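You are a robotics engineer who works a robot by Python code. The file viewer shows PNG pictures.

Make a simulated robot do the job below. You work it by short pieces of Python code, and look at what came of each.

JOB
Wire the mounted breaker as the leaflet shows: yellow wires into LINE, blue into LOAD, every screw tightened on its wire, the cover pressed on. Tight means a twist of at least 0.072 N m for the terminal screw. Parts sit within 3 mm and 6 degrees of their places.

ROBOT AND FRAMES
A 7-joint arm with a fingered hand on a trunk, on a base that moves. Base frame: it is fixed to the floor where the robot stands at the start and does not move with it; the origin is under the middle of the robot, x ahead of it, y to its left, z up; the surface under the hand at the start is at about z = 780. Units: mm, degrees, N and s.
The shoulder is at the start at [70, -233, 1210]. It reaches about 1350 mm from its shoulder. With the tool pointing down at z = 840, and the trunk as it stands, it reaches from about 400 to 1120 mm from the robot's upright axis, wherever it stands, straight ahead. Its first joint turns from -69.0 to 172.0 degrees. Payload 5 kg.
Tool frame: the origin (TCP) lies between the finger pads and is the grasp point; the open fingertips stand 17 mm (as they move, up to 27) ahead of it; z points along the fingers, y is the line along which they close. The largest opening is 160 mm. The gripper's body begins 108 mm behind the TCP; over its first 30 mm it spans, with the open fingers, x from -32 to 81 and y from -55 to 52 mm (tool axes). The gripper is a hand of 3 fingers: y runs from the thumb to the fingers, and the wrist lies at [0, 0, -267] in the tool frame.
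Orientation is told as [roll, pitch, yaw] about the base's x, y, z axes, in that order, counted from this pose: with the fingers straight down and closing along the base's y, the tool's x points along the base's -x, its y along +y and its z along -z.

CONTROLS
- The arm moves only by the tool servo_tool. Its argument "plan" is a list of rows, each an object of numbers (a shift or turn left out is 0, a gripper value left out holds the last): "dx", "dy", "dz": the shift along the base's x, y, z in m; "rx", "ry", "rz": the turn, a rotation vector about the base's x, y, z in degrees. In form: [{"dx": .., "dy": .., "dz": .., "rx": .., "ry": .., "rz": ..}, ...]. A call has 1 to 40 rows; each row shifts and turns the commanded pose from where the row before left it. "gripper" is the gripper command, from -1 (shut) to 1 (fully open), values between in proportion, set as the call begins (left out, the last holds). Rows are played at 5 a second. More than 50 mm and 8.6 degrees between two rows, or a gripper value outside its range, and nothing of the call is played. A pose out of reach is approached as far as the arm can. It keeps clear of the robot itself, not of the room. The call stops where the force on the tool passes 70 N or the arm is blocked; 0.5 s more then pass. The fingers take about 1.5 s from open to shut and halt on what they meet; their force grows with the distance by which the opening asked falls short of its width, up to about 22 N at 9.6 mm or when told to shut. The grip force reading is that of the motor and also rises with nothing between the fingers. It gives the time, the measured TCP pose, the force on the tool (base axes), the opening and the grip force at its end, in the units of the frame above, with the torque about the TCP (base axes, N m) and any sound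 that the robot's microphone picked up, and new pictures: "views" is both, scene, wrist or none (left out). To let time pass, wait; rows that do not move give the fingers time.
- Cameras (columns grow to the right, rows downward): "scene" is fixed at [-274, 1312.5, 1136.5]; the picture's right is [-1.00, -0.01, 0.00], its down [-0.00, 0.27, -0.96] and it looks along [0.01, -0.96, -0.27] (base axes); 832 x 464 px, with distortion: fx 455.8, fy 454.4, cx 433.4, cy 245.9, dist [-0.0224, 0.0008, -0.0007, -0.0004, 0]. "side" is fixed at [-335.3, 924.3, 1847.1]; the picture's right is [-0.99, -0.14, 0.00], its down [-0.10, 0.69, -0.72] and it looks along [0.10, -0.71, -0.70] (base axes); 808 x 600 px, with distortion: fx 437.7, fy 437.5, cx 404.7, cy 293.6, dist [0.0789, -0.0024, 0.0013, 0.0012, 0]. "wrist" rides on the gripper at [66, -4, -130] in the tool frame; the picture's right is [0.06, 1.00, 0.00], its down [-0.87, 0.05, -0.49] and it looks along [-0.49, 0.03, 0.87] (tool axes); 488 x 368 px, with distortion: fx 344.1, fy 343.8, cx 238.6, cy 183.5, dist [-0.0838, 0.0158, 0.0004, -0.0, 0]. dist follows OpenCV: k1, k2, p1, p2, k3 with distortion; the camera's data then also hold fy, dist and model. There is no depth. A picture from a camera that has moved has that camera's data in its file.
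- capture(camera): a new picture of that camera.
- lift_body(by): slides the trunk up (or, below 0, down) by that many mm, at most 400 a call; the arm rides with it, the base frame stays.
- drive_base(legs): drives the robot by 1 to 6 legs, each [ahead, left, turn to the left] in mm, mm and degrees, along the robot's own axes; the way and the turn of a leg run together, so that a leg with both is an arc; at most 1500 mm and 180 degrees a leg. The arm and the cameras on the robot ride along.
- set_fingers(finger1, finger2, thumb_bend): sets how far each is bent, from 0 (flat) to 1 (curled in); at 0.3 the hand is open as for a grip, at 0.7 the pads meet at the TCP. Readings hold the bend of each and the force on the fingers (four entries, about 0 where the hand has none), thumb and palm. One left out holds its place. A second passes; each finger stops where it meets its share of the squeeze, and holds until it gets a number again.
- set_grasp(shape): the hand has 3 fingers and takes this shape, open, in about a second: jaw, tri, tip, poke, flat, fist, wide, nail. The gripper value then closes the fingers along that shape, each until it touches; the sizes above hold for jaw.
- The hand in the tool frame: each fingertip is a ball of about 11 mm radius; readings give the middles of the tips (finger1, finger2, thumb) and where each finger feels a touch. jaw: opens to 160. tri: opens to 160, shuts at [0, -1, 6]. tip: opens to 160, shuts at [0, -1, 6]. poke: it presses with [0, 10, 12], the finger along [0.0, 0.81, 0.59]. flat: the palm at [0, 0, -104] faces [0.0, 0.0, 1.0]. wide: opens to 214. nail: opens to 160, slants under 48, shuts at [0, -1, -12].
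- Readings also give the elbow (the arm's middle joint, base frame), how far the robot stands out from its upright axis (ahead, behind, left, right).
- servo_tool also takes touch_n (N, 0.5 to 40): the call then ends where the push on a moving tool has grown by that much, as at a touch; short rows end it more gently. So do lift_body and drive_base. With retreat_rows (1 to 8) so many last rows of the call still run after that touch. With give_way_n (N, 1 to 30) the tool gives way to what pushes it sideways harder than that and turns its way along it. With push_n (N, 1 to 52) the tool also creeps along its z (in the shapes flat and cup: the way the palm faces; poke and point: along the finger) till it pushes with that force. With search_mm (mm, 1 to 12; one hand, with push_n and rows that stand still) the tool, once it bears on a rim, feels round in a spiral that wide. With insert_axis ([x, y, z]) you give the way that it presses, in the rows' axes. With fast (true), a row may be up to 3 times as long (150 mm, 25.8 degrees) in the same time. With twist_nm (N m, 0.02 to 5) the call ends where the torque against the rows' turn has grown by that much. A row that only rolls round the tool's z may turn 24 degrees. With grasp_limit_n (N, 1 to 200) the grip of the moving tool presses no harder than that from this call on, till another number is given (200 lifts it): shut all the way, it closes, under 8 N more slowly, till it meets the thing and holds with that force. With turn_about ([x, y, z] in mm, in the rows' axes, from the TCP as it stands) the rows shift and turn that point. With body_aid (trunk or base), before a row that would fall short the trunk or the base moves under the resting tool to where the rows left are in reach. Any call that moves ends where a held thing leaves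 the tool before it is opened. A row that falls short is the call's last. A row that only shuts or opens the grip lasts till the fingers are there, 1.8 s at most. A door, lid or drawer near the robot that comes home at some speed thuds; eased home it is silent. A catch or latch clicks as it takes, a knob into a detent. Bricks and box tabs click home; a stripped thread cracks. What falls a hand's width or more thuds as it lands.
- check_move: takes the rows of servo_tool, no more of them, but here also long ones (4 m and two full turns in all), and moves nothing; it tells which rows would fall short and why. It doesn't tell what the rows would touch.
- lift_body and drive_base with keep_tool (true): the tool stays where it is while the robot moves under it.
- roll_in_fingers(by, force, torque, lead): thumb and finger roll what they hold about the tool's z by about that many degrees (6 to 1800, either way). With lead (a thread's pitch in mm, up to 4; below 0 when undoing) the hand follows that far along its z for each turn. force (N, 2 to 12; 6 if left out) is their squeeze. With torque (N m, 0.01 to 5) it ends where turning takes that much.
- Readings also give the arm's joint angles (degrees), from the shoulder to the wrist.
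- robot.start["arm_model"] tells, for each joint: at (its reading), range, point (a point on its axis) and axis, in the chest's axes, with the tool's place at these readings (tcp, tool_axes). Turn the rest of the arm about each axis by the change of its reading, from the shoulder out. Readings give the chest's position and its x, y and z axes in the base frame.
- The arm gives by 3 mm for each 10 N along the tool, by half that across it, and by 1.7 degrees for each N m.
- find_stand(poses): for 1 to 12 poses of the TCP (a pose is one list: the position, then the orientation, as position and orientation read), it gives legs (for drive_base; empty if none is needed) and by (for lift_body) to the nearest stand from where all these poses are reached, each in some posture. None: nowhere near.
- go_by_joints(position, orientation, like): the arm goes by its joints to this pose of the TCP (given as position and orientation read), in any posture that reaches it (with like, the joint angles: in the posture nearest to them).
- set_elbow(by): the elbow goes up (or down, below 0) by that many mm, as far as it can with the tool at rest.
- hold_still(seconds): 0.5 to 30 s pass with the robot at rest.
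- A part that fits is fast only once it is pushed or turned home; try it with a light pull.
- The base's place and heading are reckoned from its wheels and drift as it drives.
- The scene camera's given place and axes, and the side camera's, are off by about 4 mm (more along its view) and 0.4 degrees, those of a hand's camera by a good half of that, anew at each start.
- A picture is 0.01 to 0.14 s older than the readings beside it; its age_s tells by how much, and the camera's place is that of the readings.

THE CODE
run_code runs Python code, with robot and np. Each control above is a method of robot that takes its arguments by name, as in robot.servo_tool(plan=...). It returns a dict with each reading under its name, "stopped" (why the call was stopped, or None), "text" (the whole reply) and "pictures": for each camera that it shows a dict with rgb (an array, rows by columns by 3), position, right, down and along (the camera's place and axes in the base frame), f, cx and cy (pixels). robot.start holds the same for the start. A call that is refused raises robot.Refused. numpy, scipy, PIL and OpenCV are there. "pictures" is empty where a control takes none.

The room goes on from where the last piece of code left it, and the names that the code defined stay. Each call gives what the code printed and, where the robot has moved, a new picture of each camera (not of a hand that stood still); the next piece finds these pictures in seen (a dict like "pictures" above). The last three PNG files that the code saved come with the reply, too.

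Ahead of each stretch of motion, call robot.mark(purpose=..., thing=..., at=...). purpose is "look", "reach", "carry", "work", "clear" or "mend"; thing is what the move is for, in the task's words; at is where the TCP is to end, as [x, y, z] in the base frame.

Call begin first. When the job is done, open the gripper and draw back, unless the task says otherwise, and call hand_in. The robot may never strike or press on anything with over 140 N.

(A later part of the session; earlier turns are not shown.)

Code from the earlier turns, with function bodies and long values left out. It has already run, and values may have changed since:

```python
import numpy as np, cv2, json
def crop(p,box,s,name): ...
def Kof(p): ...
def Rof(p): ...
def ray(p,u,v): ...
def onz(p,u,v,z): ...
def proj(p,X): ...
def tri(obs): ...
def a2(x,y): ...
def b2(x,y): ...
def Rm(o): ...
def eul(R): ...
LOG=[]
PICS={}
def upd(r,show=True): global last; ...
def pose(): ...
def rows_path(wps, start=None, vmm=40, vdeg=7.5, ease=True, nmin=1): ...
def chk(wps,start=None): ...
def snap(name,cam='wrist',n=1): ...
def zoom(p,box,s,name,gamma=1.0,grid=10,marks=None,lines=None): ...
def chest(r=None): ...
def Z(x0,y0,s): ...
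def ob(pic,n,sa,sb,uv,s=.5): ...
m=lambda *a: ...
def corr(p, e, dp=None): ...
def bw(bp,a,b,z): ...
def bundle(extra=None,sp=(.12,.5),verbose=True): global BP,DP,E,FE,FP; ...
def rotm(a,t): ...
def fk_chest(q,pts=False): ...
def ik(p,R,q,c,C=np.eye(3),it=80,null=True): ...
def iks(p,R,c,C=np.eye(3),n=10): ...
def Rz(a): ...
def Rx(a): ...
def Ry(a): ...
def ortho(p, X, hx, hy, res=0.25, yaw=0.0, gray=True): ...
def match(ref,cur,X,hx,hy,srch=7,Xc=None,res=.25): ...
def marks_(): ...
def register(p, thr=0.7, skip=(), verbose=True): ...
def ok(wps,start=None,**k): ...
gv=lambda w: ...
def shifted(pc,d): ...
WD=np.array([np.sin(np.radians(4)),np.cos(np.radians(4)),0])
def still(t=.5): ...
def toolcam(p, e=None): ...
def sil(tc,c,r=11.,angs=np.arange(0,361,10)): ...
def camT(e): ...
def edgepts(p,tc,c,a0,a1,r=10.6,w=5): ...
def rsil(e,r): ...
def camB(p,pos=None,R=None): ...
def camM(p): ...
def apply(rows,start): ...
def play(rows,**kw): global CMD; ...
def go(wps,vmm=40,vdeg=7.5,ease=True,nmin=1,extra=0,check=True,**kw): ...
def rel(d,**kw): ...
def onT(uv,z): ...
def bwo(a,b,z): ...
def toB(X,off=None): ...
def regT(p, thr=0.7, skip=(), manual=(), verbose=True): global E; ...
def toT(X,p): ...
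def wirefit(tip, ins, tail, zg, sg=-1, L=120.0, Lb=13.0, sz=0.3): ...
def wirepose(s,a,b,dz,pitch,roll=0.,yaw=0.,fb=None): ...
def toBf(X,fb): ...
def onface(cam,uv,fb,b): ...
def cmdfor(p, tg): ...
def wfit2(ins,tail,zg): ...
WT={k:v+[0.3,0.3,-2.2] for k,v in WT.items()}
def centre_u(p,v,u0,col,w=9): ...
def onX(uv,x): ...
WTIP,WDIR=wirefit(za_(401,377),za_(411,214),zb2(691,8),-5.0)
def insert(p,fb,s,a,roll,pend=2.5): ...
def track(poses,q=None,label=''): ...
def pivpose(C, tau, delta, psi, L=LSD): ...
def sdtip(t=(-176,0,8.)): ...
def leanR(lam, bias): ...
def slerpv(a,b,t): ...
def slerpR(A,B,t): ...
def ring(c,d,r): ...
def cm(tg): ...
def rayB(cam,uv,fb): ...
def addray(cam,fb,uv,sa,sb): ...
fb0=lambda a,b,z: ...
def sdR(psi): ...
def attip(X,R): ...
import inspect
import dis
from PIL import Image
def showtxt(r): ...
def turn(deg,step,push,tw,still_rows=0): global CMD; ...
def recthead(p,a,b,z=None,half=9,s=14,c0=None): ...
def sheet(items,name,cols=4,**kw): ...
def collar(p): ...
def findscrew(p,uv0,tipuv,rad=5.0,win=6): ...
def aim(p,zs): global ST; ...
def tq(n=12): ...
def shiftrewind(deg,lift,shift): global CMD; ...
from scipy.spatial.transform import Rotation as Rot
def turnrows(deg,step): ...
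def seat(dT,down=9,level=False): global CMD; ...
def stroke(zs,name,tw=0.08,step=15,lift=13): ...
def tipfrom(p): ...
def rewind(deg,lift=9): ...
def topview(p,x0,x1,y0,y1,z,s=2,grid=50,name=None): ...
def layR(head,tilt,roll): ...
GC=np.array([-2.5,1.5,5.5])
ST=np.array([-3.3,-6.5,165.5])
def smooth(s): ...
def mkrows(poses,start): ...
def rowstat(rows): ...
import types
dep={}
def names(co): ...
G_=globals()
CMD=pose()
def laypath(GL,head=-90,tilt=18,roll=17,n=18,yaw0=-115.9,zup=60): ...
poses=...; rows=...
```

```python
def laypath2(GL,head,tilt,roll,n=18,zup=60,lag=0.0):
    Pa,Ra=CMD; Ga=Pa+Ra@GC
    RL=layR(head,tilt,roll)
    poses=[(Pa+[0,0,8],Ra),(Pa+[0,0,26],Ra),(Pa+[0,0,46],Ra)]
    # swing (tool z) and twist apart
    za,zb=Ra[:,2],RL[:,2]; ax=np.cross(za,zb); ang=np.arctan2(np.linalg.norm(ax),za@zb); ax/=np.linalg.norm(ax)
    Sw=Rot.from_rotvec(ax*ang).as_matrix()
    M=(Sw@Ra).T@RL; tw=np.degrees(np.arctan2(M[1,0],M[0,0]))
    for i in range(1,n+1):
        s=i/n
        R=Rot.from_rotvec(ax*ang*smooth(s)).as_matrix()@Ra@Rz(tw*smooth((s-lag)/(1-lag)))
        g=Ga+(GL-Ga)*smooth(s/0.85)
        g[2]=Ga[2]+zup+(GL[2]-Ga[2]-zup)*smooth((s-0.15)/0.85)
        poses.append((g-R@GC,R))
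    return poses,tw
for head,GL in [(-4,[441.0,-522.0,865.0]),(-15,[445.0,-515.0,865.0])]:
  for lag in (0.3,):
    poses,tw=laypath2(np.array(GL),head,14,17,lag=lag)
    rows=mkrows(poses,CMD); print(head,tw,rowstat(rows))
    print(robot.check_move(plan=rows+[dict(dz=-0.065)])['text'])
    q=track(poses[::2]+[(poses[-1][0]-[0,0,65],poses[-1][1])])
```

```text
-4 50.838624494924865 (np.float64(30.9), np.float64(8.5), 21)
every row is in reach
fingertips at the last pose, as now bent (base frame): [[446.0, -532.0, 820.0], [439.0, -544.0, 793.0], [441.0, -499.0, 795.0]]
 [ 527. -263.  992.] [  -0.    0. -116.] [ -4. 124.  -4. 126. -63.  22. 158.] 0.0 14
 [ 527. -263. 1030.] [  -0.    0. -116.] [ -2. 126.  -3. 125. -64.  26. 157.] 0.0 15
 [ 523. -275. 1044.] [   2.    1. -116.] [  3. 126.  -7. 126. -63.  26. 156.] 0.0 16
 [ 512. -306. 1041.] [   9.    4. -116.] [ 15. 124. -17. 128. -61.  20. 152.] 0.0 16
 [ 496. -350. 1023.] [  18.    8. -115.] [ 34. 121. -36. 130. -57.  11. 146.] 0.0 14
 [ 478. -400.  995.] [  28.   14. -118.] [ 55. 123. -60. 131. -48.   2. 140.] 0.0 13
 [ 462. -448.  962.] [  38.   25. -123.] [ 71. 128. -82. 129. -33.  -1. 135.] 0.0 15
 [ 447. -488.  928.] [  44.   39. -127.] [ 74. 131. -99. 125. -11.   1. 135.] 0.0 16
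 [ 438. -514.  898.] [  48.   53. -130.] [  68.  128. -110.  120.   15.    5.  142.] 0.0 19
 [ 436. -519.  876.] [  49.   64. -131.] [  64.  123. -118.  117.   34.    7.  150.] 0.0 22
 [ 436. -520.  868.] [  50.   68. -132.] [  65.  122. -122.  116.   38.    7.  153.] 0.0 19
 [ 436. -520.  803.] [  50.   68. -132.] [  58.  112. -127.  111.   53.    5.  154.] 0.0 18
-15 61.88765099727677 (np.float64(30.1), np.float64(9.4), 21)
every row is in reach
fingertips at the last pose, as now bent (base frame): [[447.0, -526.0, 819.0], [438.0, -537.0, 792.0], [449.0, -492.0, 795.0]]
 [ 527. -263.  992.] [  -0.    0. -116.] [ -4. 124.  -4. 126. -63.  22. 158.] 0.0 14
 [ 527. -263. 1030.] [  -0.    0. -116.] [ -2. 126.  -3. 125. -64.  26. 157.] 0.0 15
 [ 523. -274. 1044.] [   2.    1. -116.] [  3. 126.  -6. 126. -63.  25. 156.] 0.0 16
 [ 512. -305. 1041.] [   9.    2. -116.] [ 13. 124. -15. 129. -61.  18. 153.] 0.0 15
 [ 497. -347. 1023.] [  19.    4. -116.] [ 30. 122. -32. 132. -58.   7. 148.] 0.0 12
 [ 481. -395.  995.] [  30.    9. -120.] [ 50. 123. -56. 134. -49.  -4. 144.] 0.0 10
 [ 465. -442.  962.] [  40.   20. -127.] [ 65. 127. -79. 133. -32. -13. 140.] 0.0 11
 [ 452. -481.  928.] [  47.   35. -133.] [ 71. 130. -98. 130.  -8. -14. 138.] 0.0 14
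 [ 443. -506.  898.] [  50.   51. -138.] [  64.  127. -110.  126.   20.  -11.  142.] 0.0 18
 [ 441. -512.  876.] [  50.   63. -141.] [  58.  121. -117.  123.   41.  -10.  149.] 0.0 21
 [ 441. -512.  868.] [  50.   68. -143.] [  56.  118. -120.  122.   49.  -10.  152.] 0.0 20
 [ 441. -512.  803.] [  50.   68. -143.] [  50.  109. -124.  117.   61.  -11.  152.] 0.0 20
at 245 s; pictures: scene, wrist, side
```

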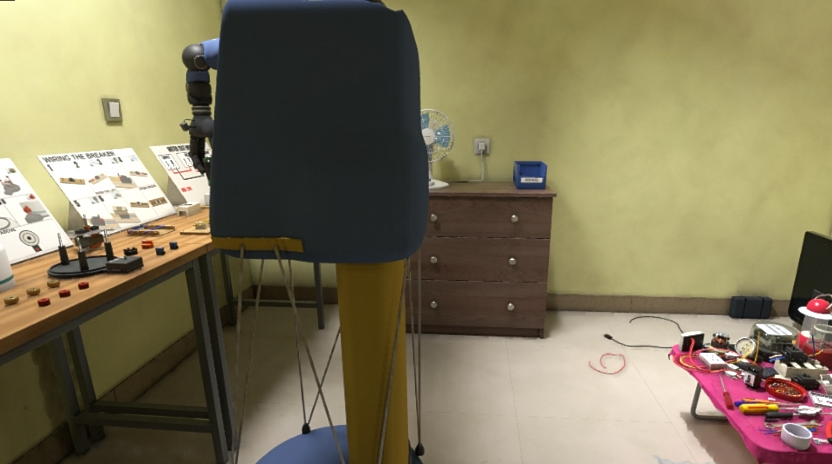

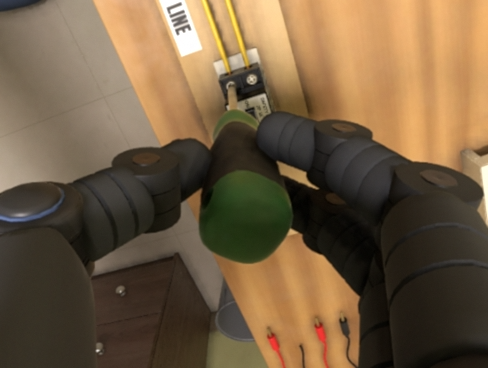

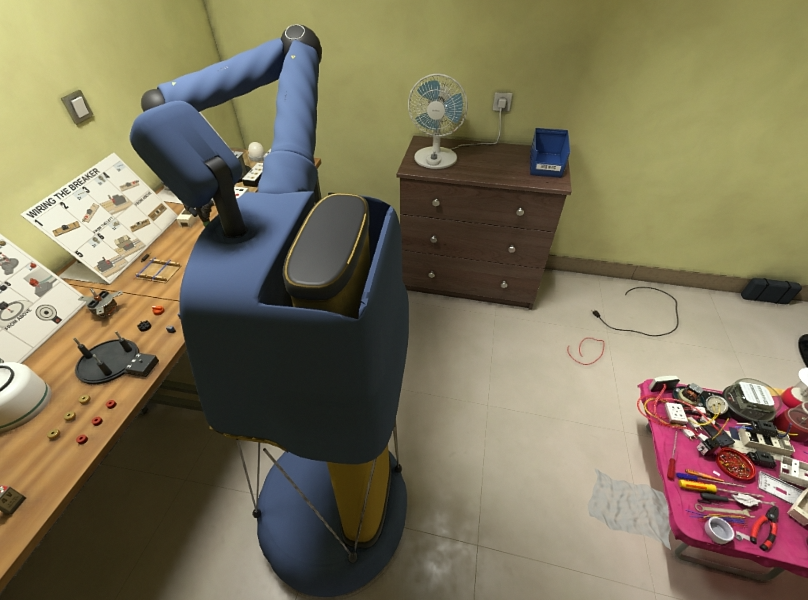

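```python
poses,tw=laypath2(np.array([443.0,-522.0,856.0]),-4,14,17,n=22,zup=64,lag=0.3)
rows=mkrows(poses,CMD); print(rowstat(rows))
tips=np.array([p_+R_@ST for p_,R_ in poses]); print(np.round(tips).tolist())
okk=all(t_[2]>872 for t_ in tips[3:] if -345<t_[1]<-265) and all(t_[2]>835 for t_ in tips[3:] if t_[1]>-440)
txt=robot.check_move(plan=rows)['text']; print(okk,txt)
if okk and txt.startswith('every'):
    robot.mark(purpose='carry',thing='screwdriver, to lay it down for now',at=[438,-520,806])
    r=play(rows); print(r['elbow'],r['fingertips'],r['finger forces'])
    p=snap('P1',n=2); Image.fromarray(p['rgb']).resize((976,736)).save('a.png')
```

```text
(np.float64(25.7), np.float64(6.9), 25)
[[519.0, -262.0, 827.0], [519.0, -262.0, 845.0], [519.0, -262.0, 865.0], [520.0, -264.0, 883.0], [521.0, -270.0, 883.0], [524.0, -280.0, 883.0], [528.0, -293.0, 882.0], [532.0, -309.0, 880.0], [537.0, -327.0, 875.0], [543.0, -346.0, 869.0], [549.0, -367.0, 863.0], [555.0, -388.0, 856.0], [561.0, -409.0, 849.0], [567.0, -430.0, 843.0], [572.0, -450.0, 838.0], [577.0, -468.0, 833.0], [581.0, -485.0, 828.0], [584.0, -499.0, 825.0], [587.0, -511.0, 822.0], [589.0, -519.0, 820.0], [592.0, -524.0, 818.0], [594.0, -525.0, 816.0], [596.0, -525.0, 815.0], [597.0, -525.0, 815.0], [598.0, -525.0, 814.0]]
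True every row is in reach
fingertips at the last pose, as now bent (base frame): [[447.0, -532.0, 875.0], [441.0, -544.0, 848.0], [443.0, -499.0, 851.0]]
t 250.9 pos [438.9, -519.6, 857.9] ori [48.8, 68.3, -133.2] F [0.3, -0.2, -0.4] T [0.01, 0.03, 0.03] w 21.4 gf 18.0 stop None J [85.4, 128.1, -126.1, 115.8, 20.9, 9.5, 146.5]
   >> ['touch: [[7.7, 14.3, 4.1], [-10.6, 14.9, 6.2], [-2.8, -12.6, 4.8]]', "joints allow a turn about the tool's z of: [30.0, -330.0]"]
[-231.3, -397.8, 1220.6] [[14.7, 16.5, 6.2], [-14.9, 20.9, 6.4], [-0.4, -22.1, 4.3]] [8.1, 14.0, 0.0, 0.0, 14.9, 0.1]
at 251 s; pictures: scene, wrist, side, a.png
```

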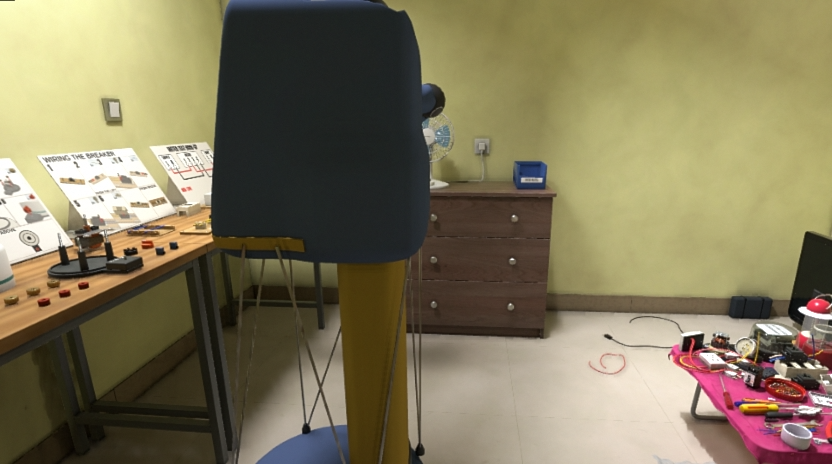

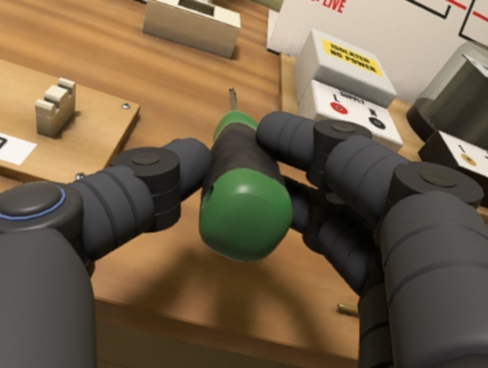

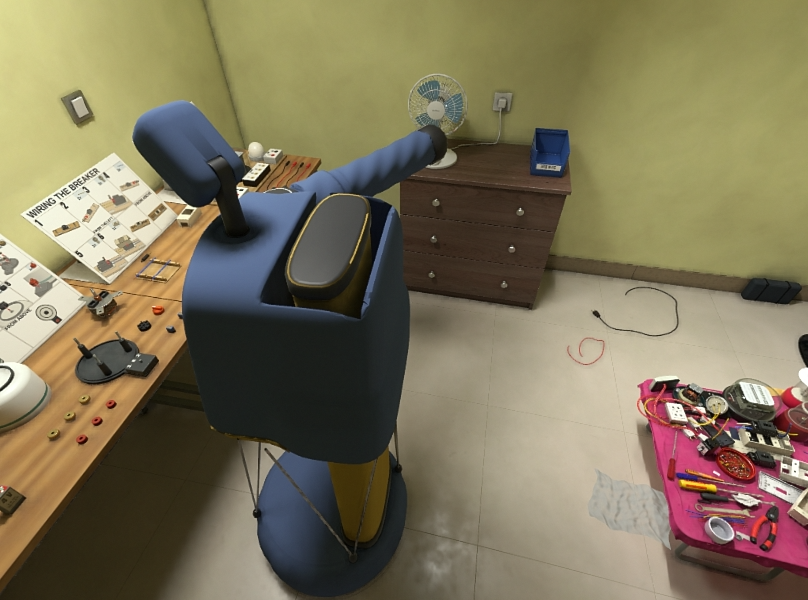

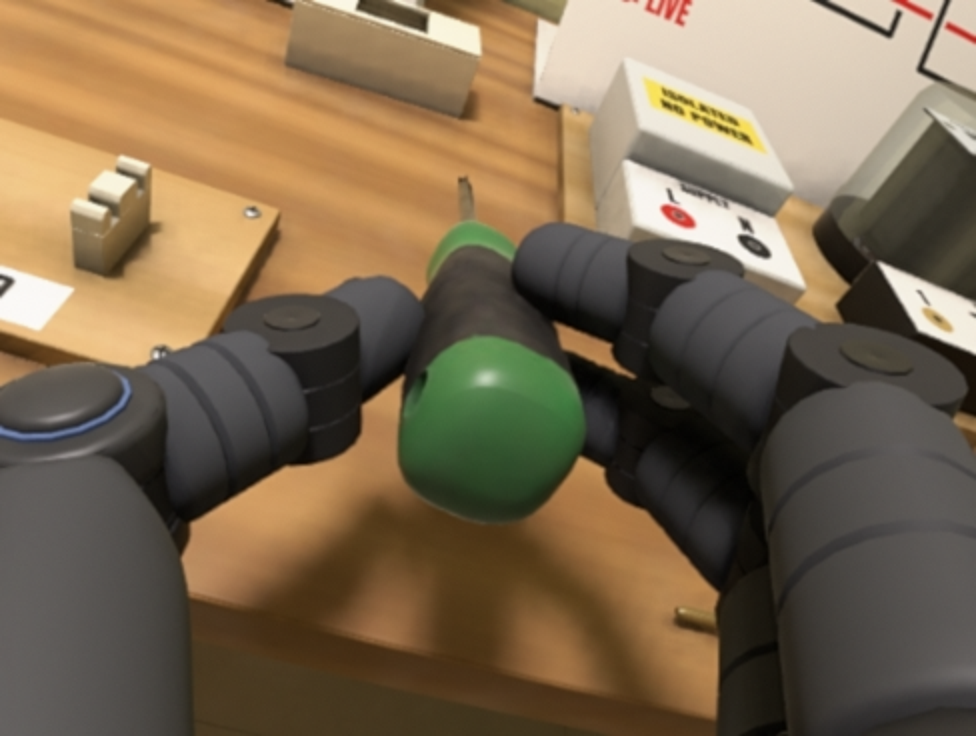

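```python
c_=camB(PICS['P1'])
print([np.round(onz(c_,u,v,782.3)) for u,v in [(95,298),(230,329),(357,360),(338,308),(139,115),(104,180)]])
rows=[dict(dz=-0.008)]*3+[dict(dz=-0.005)]*8
r=play(rows,touch_n=4); print(r['fingertips'],r['finger forces'])
p=snap('P2',n=2); Image.fromarray(p['rgb']).resize((976,736)).save('a.png')
Pm,Rm_=pose(); print([np.round(Pm+Rm_@np.array(f_),1) for f_ in r['fingertips']])
```

```text
[array([ 408., -473.,  782.]), array([ 404., -542.,  782.]), array([ 397., -618.,  782.]), array([ 427., -611.,  782.]), array([ 561., -461.,  782.]), array([ 484., -456.,  782.])]
t 254.0 pos [438.8, -521.3, 803.5] ori [49.1, 68.7, -133.0] F [-0.5, -1.0, 1.2] T [-0.01, -0.21, 0.03] w 21.8 gf 17.9 stop stopped in row 11: the force on the tool changed by as much as was asked; the commanded pose now lies on the row's line, as far along as the tool got J [89.9, 125.4, -134.7, 112.1, 25.0, 10.4, 144.4]
   >> ['touch: [[7.6, 13.1, 6.4], [-11.5, 14.4, 4.9], [-1.4, -12.6, 5.0]]', "joints allow a turn about the tool's z of: [30.0, -330.0]", "stopped in row 11: the force on the tool changed by as much as was asked; the commanded pose now lies on the row's line, as far along as the tool got"]
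   (commanded pose taken from the reading; off by [-0.5  1.8 -8.3] )
[[15.8, 16.8, 5.2], [-14.9, 20.9, 6.4], [-0.4, -22.1, 4.3]] [10.9, 12.5, 0.1, 0.0, 14.7, 0.0]
[array([ 447.7, -533.6,  821.6]), array([ 441.3, -545.8,  793.8]), array([ 442.9, -500.5,  796. ])]
at 254 s; pictures: scene, wrist, side, a.png
```

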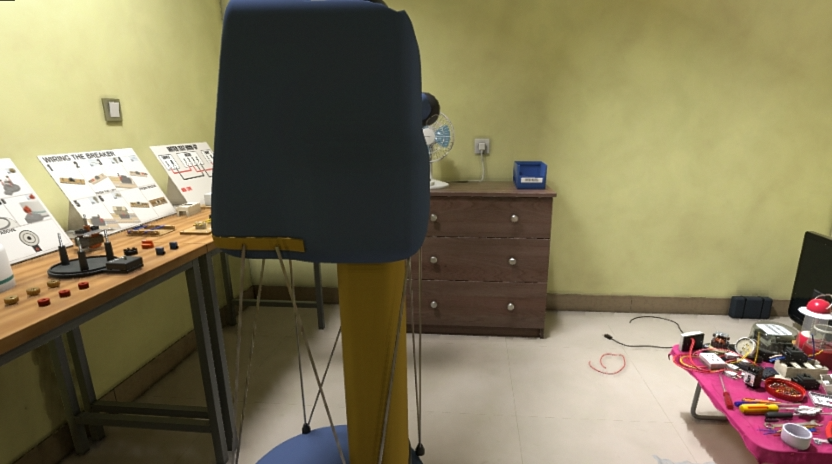

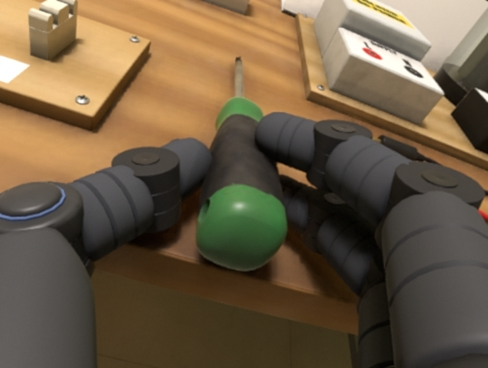

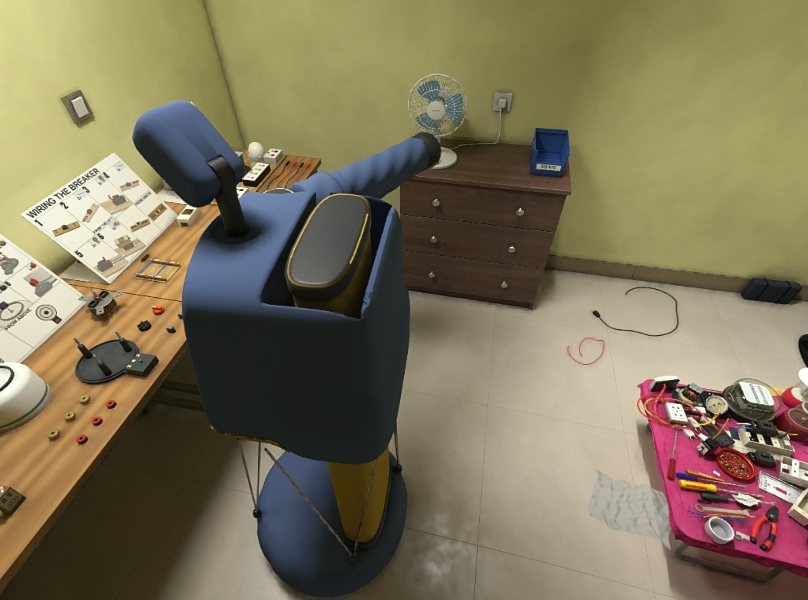

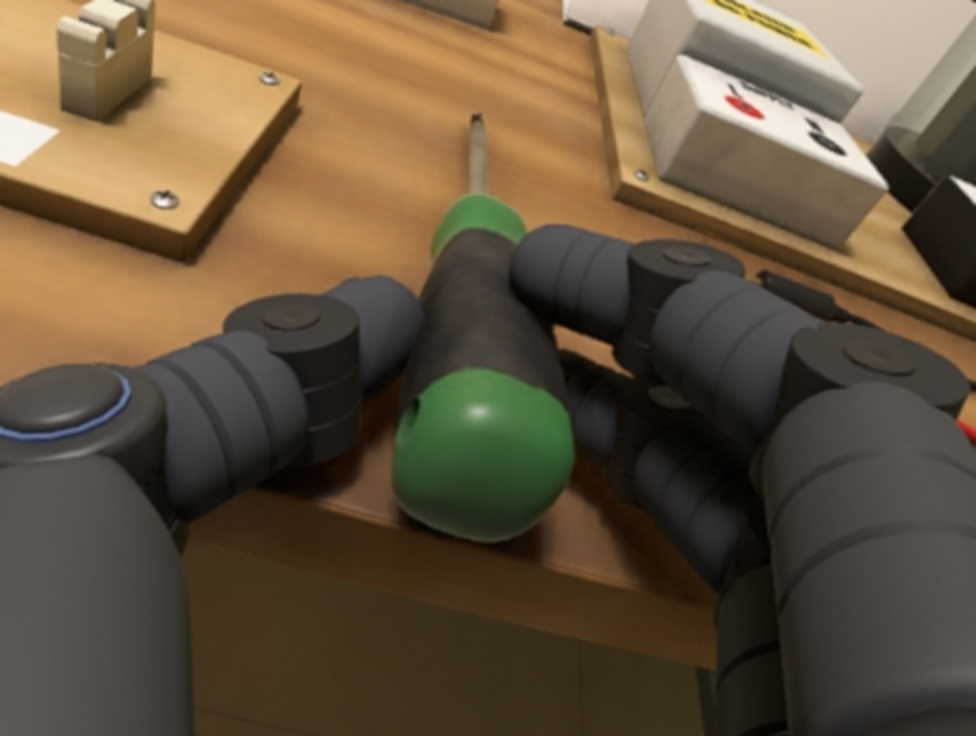

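```python
LAY=(CMD[0].copy(),CMD[1].copy())
robot.mark(purpose='clear',thing='screwdriver',at=[439,-521,860])
r=play([dict(dz=0.0),dict(dz=0.001),dict(dz=0.001),dict(dz=0.0)],gripper=gv(48)); print(r['fingertips'],r['finger forces'])
p=snap('P3',n=2); Image.fromarray(p['rgb']).resize((976,736)).save('a.png')
Pm,Rm_=pose(); print([np.round(Pm+Rm_@np.array(f_),1) for f_ in r['fingertips']])
```

```text
t 255.9 pos [438.9, -520.5, 804.7] ori [48.4, 68.3, -133.6] F [-0.6, -0.2, -0.1] T [-0.05, -0.02, -0.01] w 48.1 gf 0.0 stop None J [89.4, 125.4, -134.0, 112.3, 24.6, 10.2, 144.5]
   >> ["joints allow a turn about the tool's z of: [30.0, -330.0]"]
[[14.9, 33.9, 6.3], [-15.4, 34.3, 6.9], [0.1, -36.2, 4.4]] [0.1, 0.0, 0.1, 0.0, 0.0, 0.1]
[array([ 448.8, -549.5,  826.4]), array([ 441.7, -558.1,  798.2]), array([ 443.1, -486. ,  793.7])]
at 256 s; pictures: scene, wrist, side, a.png
```

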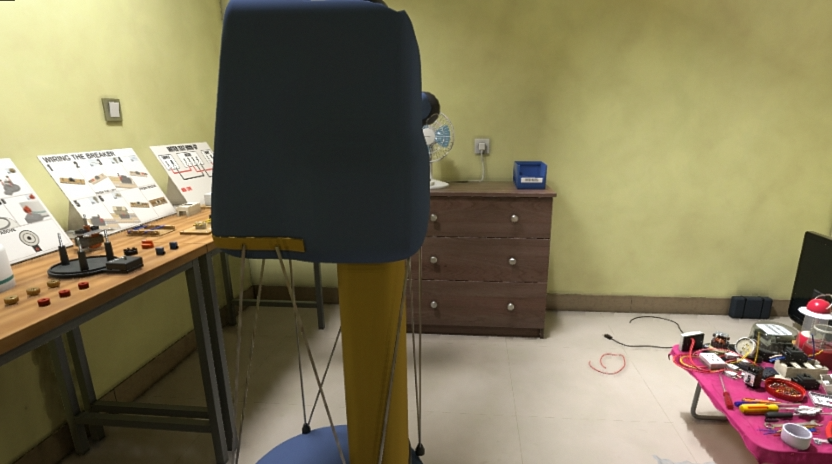

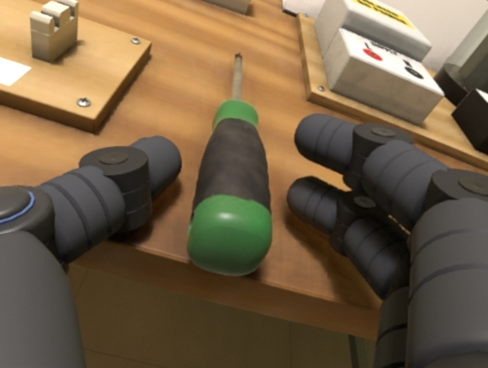

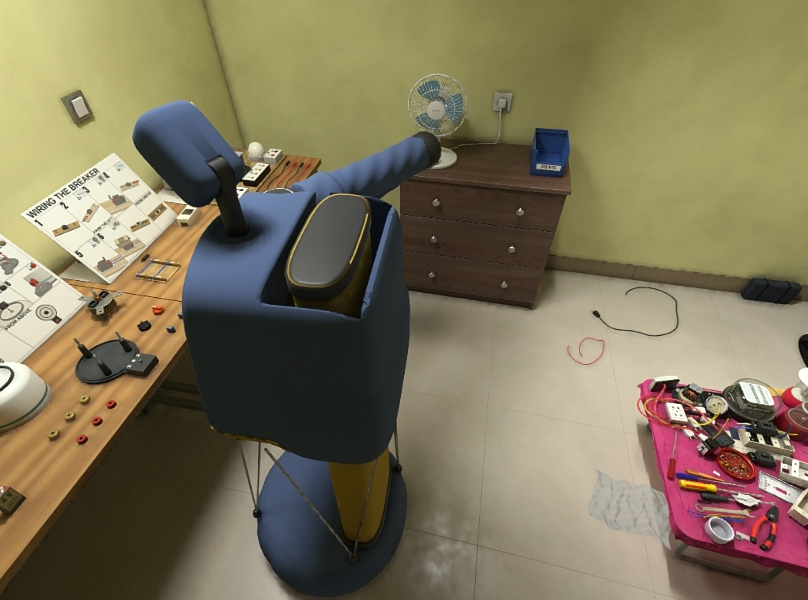

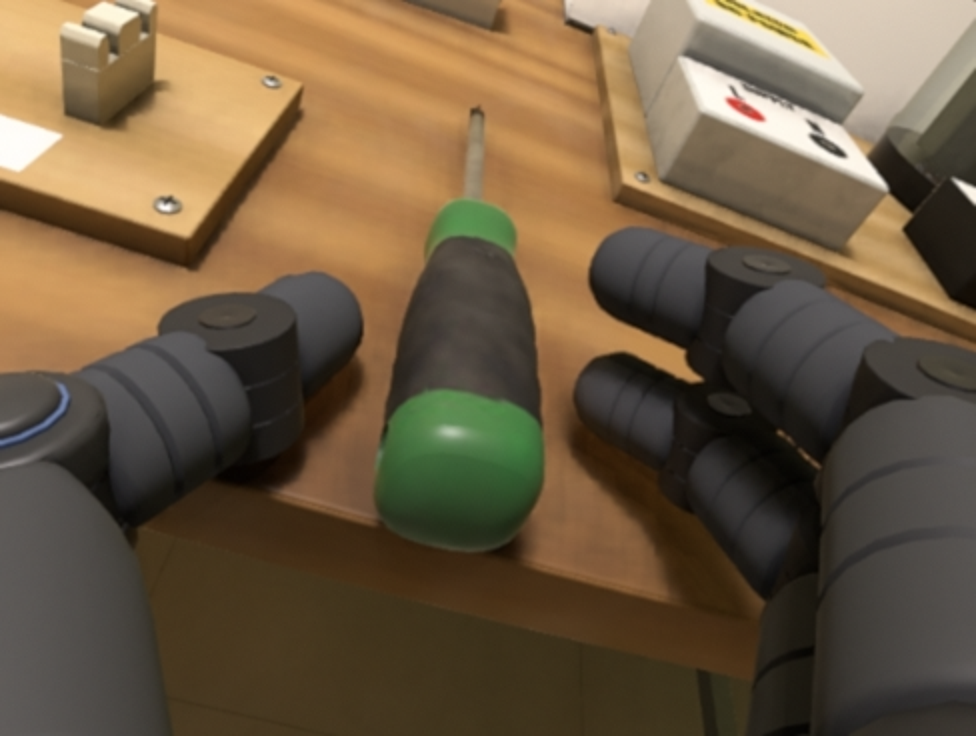

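```python
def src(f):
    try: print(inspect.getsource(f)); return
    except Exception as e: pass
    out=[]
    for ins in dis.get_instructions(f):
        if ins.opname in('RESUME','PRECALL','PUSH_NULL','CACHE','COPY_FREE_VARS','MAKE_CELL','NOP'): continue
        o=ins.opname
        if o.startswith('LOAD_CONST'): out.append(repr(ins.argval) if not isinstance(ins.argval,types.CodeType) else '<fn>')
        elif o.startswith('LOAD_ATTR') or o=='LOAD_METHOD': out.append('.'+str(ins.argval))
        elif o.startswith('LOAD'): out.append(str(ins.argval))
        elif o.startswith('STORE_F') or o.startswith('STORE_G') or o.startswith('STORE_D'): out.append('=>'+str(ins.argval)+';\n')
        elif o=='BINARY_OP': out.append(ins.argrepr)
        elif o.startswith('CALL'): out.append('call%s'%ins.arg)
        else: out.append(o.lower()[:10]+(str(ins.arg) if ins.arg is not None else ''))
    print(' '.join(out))
for f_ in (wirefit,wirepose,insert,cmdfor): print('##',f_.__name__); src(f_)
print(WTIP,WDIR,WT,WD)
```

```text
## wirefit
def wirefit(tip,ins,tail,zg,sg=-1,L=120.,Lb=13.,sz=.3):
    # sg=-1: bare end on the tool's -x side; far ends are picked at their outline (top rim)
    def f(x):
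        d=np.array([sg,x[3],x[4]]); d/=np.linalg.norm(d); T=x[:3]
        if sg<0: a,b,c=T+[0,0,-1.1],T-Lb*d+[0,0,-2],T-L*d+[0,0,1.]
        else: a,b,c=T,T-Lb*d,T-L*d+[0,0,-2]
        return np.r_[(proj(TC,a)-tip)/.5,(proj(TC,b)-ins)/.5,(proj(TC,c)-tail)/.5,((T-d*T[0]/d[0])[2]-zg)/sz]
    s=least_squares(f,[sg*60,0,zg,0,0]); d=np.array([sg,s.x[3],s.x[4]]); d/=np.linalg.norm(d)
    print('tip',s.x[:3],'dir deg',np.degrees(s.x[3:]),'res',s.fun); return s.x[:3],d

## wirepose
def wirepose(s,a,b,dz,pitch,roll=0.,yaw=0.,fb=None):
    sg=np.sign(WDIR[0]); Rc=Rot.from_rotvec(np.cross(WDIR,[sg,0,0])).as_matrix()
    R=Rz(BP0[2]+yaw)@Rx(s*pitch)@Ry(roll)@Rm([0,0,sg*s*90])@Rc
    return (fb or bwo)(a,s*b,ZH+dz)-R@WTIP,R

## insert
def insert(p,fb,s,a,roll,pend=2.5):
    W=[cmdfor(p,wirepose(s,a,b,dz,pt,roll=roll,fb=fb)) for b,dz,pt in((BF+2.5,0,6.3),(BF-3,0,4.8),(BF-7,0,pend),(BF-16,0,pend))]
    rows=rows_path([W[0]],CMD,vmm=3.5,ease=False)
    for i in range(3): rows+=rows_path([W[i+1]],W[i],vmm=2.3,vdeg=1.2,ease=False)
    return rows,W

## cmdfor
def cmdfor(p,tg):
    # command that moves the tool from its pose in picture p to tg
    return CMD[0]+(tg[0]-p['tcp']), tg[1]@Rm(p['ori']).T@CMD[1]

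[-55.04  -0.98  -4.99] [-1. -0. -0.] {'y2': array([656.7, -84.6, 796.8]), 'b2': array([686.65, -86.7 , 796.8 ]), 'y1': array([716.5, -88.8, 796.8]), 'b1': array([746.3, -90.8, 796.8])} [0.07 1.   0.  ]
at 256 s; pictures: none, as the robot has not moved
```

```python
S_=Image.new('RGB',(488*3,368*2))
for i,k in enumerate(['Y1','Y2','Y3','J1','J2','J3']):
    S_.paste(Image.fromarray(PICS[k]['rgb']),((i%3)*488,(i//3)*368)); print(k,PICS[k]['tcp'],PICS[k]['ori'],PICS[k]['tips'].tolist() if hasattr(PICS[k]['tips'],'tolist') else PICS[k]['tips'])
S_.save('a.png')
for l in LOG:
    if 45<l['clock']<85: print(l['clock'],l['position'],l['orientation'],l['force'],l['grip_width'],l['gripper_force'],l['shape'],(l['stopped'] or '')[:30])
src(regT); src(gv); src(play); src(go)
```

```text
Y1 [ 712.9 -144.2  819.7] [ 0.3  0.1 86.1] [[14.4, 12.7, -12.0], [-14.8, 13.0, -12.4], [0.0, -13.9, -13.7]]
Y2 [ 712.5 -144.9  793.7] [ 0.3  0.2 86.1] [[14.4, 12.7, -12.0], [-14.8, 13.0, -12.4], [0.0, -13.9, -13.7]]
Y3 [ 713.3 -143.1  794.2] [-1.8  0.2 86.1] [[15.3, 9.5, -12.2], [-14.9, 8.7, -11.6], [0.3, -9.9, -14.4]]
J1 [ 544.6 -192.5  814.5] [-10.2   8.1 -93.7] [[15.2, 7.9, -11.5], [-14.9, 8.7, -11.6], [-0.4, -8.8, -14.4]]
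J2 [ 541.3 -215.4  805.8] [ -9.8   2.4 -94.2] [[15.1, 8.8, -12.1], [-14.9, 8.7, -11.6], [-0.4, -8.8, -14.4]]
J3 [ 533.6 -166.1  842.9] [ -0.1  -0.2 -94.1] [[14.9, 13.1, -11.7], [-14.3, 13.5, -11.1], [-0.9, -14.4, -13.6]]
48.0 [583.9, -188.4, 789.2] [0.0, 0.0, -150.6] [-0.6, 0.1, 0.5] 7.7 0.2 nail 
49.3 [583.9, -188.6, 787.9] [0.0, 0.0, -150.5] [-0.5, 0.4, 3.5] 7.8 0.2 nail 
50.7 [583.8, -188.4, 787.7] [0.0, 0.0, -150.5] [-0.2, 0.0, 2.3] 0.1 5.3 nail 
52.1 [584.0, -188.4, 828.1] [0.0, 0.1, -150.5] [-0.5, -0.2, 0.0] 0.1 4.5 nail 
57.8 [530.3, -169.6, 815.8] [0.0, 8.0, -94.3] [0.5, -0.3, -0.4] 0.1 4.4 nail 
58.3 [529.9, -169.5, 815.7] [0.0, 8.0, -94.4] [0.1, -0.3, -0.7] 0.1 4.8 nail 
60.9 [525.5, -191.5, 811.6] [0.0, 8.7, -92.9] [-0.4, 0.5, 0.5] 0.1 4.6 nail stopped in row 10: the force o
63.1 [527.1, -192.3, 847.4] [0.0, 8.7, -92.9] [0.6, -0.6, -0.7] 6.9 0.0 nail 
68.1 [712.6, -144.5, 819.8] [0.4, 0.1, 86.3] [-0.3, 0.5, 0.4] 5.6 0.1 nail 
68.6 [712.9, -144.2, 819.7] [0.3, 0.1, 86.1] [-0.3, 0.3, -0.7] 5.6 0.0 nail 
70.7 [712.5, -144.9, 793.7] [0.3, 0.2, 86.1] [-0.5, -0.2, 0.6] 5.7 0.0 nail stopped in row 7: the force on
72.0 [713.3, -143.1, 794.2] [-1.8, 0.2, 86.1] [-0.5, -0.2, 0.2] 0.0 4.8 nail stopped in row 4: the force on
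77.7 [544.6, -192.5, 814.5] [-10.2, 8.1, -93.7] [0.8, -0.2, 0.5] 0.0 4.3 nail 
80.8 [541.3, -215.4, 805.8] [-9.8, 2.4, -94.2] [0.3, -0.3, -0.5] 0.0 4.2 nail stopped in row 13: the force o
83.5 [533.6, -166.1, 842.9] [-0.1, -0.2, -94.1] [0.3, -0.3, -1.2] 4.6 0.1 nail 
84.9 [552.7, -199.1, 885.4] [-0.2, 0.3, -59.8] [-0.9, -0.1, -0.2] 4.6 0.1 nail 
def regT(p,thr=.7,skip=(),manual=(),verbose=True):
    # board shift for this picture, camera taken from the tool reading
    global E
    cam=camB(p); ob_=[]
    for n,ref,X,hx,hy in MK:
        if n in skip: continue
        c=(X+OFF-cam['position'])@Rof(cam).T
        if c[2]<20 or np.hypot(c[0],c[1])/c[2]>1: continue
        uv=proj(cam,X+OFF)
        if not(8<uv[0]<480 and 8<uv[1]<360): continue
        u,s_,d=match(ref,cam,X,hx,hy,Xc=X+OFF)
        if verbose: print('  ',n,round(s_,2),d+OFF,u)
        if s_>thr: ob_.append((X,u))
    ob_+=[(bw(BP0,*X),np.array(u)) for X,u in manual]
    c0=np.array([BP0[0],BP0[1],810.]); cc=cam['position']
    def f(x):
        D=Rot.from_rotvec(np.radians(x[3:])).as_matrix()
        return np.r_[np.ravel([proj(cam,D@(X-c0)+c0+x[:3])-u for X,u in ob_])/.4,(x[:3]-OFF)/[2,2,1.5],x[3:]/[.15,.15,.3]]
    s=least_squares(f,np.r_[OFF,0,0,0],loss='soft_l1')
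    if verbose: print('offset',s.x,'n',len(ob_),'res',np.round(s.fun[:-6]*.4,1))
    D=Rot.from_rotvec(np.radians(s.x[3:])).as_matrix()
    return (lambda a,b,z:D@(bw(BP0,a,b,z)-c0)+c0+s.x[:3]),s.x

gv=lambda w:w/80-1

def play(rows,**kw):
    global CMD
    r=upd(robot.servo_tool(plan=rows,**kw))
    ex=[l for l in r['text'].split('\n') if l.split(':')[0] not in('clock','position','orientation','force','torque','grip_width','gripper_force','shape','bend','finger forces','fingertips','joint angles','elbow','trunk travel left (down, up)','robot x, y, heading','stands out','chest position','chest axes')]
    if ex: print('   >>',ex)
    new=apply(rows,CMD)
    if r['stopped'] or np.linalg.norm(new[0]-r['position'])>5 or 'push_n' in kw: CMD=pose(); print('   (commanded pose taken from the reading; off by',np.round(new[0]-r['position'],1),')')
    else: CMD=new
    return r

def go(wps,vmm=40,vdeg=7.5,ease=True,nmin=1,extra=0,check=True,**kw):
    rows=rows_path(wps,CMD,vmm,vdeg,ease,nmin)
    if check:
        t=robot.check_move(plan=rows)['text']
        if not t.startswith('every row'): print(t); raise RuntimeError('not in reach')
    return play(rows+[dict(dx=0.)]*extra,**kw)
at 256 s; pictures: a.png
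```

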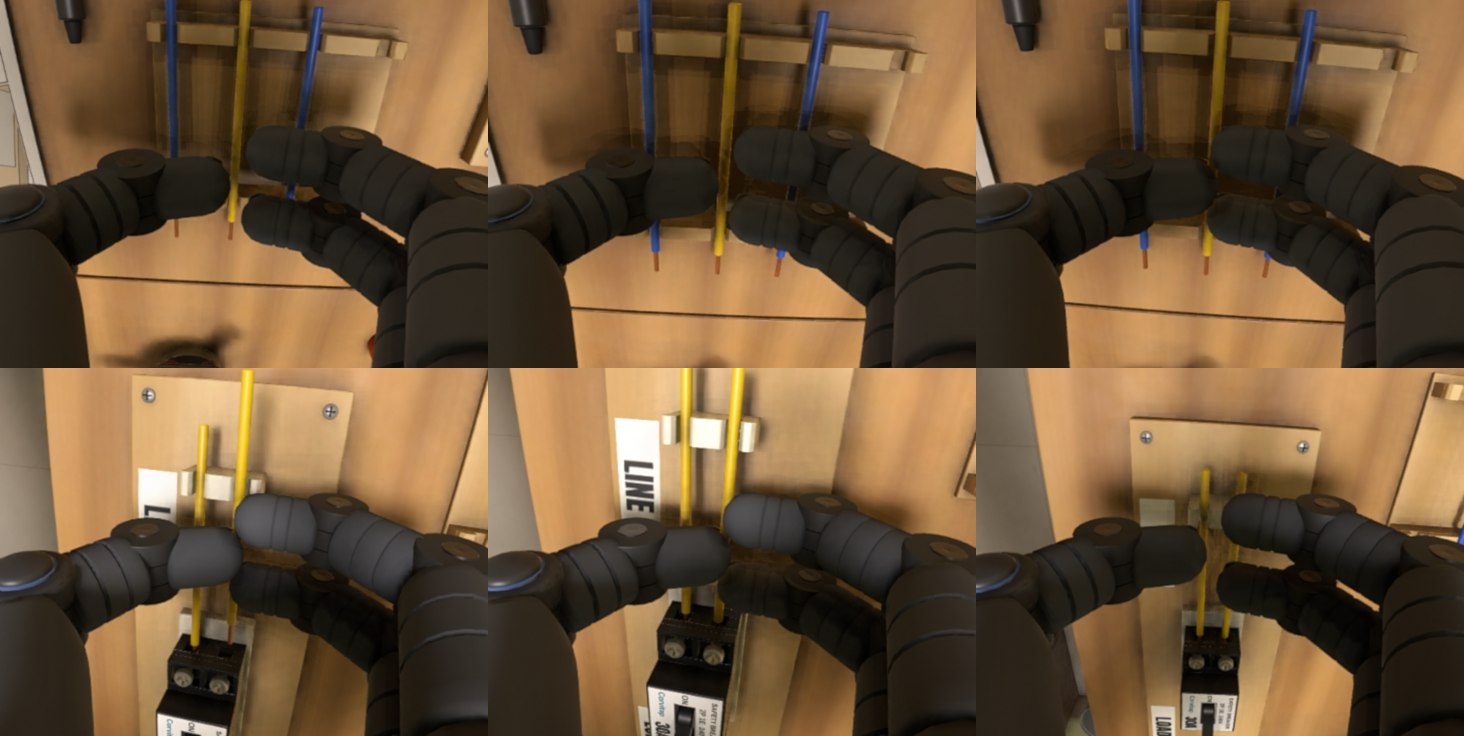

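```python
def swingtwist(Ra,Rb,wind=0):
    za,zb=Ra[:,2],Rb[:,2]; ax=np.cross(za,zb); ang=np.arctan2(np.linalg.norm(ax),za@zb); ax=ax/max(1e-9,np.linalg.norm(ax))
    M=(Rot.from_rotvec(ax*ang).as_matrix()@Ra).T@Rb; tw=np.degrees(np.arctan2(M[1,0],M[0,0]))+wind*360
    return (lambda a,b:Rot.from_rotvec(ax*ang*a).as_matrix()@Ra@Rz(tw*b)),np.degrees(ang),tw
def bez(P,s):
    P=[np.array(x,float) for x in P]
    while len(P)>1: P=[a+(b-a)*s for a,b in zip(P[:-1],P[1:])]
    return P[0]
def ease(s,k=0.7): return s-np.sin(2*np.pi*s)/(2*np.pi)*k
def plan_to_wire():
    Pa,Ra=CMD
    Pw=WT['b2']-55.5*WD; Rb=Rm([0,0,86]); Pw=np.array([Pw[0],Pw[1],885.])
    f,ang,tw=swingtwist(Ra,Rb)
    if tw>0: f,ang,tw=swingtwist(Ra,Rb,-1)
    print(ang,tw,Pw)
    poses=[(Pa+[0,0,8],Ra),(Pa+[0,0,24],Ra),(Pa+[0,0,46],Ra)]
    A=Pa+[0,0,46]; n=25
    for i in range(1,n+1):
        s=ease(i/n,0.5)
        poses.append((bez([A,A+[0,10,130],[600,-300,1020],Pw+[0,0,60],Pw],s),f(smooth(s/0.8),s)))
    return poses
poses=plan_to_wire(); rows=mkrows(poses,CMD); print(rowstat(rows))
print([np.round(p_).tolist() for p_,R_ in poses[::3]])
txt=robot.check_move(plan=rows)['text']; print(txt)
q=track(poses[::3])
if txt.startswith('every'):
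    robot.mark(purpose='reach',thing='first blue wire',at=[683,-142,793])
    r=play(rows,fast=True); print(r['elbow'])
```

```text
76.24118057691209 -253.67453902422494 [ 682.78 -142.06  885.  ]
(np.float64(40.1), np.float64(17.2), 28)
[[439.0, -521.0, 814.0], [439.0, -520.0, 862.0], [446.0, -508.0, 895.0], [471.0, -472.0, 934.0], [521.0, -399.0, 965.0], [586.0, -301.0, 972.0], [641.0, -214.0, 952.0], [670.0, -165.0, 924.0], [681.0, -146.0, 901.0], [683.0, -142.0, 885.0]]
every row is in reach
fingertips at the last pose, as now bent (base frame): [[648.0, -153.0, 878.0], [650.0, -123.0, 878.0], [719.0, -143.0, 879.0]]
 [ 439. -521.  814.] [  49.   69. -133.] [  82.  122. -133.  112.   32.    9.  148.] 0.0 14
 [ 439. -520.  862.] [  56.   65. -125.] [  61.  119. -121.  115.   42.    6.  149.] 0.0 23
 [ 446. -508.  895.] [  65.   47. -113.] [  44.  120. -109.  119.   46.    2.  134.] 0.0 25
 [ 471. -472.  934.] [  62.   20. -104.] [ 33. 125. -92. 126.  33.  -3. 113.] 0.0 18
 [ 521. -399.  965.] [ 44. -11. -83.] [ 29. 129. -64. 132.  -6.  -8.  93.] 0.0 12
 [ 586. -301.  972.] [ 10. -18. -35.] [  7. 118. -17. 128. -51.   3.  71.] 0.0 16
 [ 641. -214.  952.] [-1. -3. 10.] [-27. 125.  16. 119. -59.  17.  37.] 0.0 22
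 [ 670. -165.  924.] [ 0.  0. 45.] [-38. 128.  25. 116. -60.  18.   6.] 0.0 19
 [ 681. -146.  901.] [ 0.  0. 69.] [-43. 130.  28. 115. -59.  16. -16.] 0.0 17
 [ 683. -142.  885.] [ 0.  0. 86.] [-45. 130.  28. 115. -58.  15. -32.] 0.0 17
t 265.4 pos [683.4, -140.8, 883.9] ori [0.2, -0.5, 86.2] F [0.0, 0.5, -0.6] T [-0.01, 0.0, 0.0] w 48.4 gf 0.0 stop None J [-40.2, 134.9, 19.3, 115.8, -49.1, 17.3, -30.1]
   >> ["joints allow a turn about the tool's z of: [200.0, -140.0]"]
[376.6, -323.5, 1495.2]
at 265 s; pictures: scene, wrist, side
```

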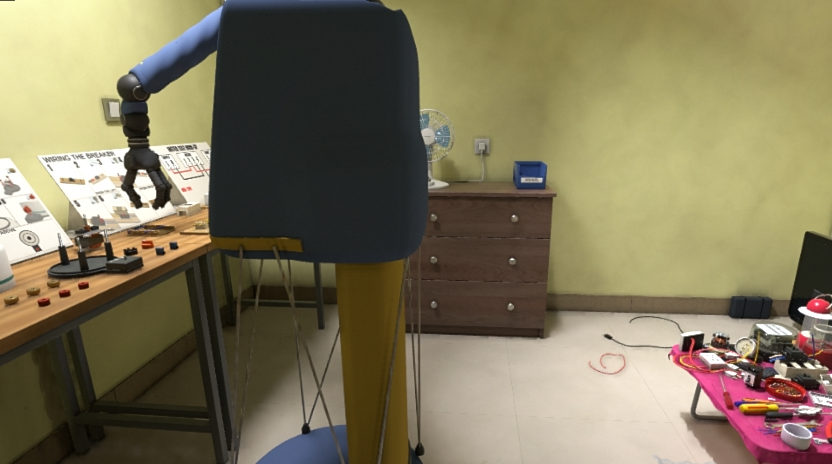

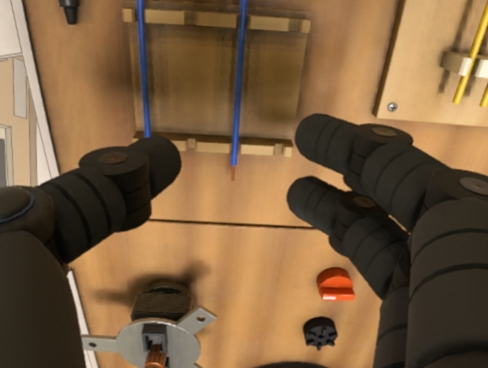

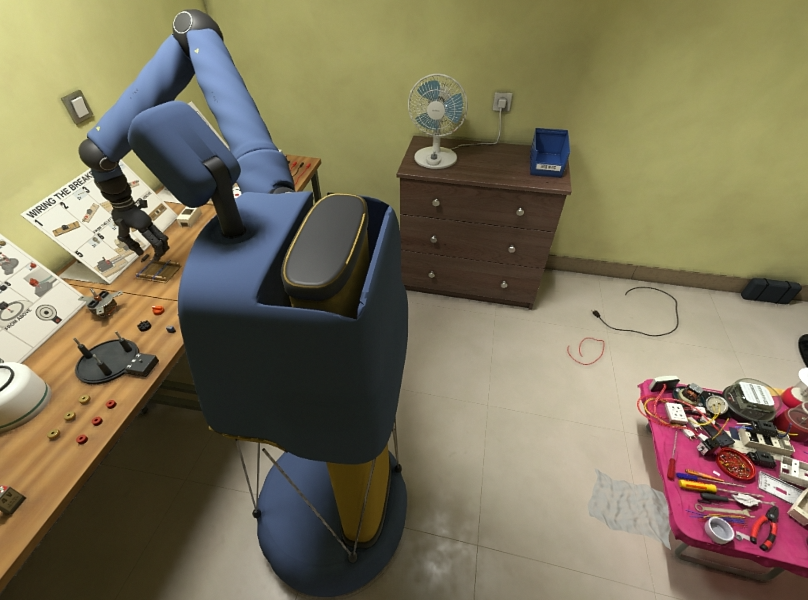

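```python
r=upd(robot.set_grasp(shape='nail'))
Pw=WT['b2']-55.5*WD
r=go([(np.array([Pw[0],Pw[1],818.]),Rm([0,0,86]))],vmm=9,extra=1,gripper=gv(5))
print(r['fingertips'])
p=snap('U1',n=3)
zoom(p,(190,190,290,270),9,'a.png',gamma=0.7)
zoom(p,(190,0,290,60),9,'b.png',gamma=0.7)
print('ref Y1'); zoom(PICS['Y1'],(190,190,290,270),9,'c.png',gamma=0.7)
```

```text
t 266.3 pos [683.5, -140.9, 884.0] ori [0.2, -0.3, 86.0] F [-0.2, 0.3, -0.7] T [-0.01, -0.03, -0.02] w 158.9 gf 0.1 stop None J [-40.3, 135.0, 19.3, 115.8, -49.1, 17.3, -30.1]
t 268.8 pos [683.7, -140.8, 817.8] ori [0.2, -0.3, 86.0] F [-0.8, -0.7, -0.8] T [0.02, 0.0, -0.01] w 17.4 gf 0.8 stop None J [-47.0, 135.1, 19.2, 114.9, -45.3, 12.4, -29.7]
   >> ["joints allow a turn about the tool's z of: [210.0, -140.0]"]
[[15.1, 14.9, -11.7], [-15.5, 14.8, -9.9], [-0.8, -26.9, -13.3]]
ref Y1
at 269 s; pictures: scene, wrist, side, a.png, b.png, c.png
```

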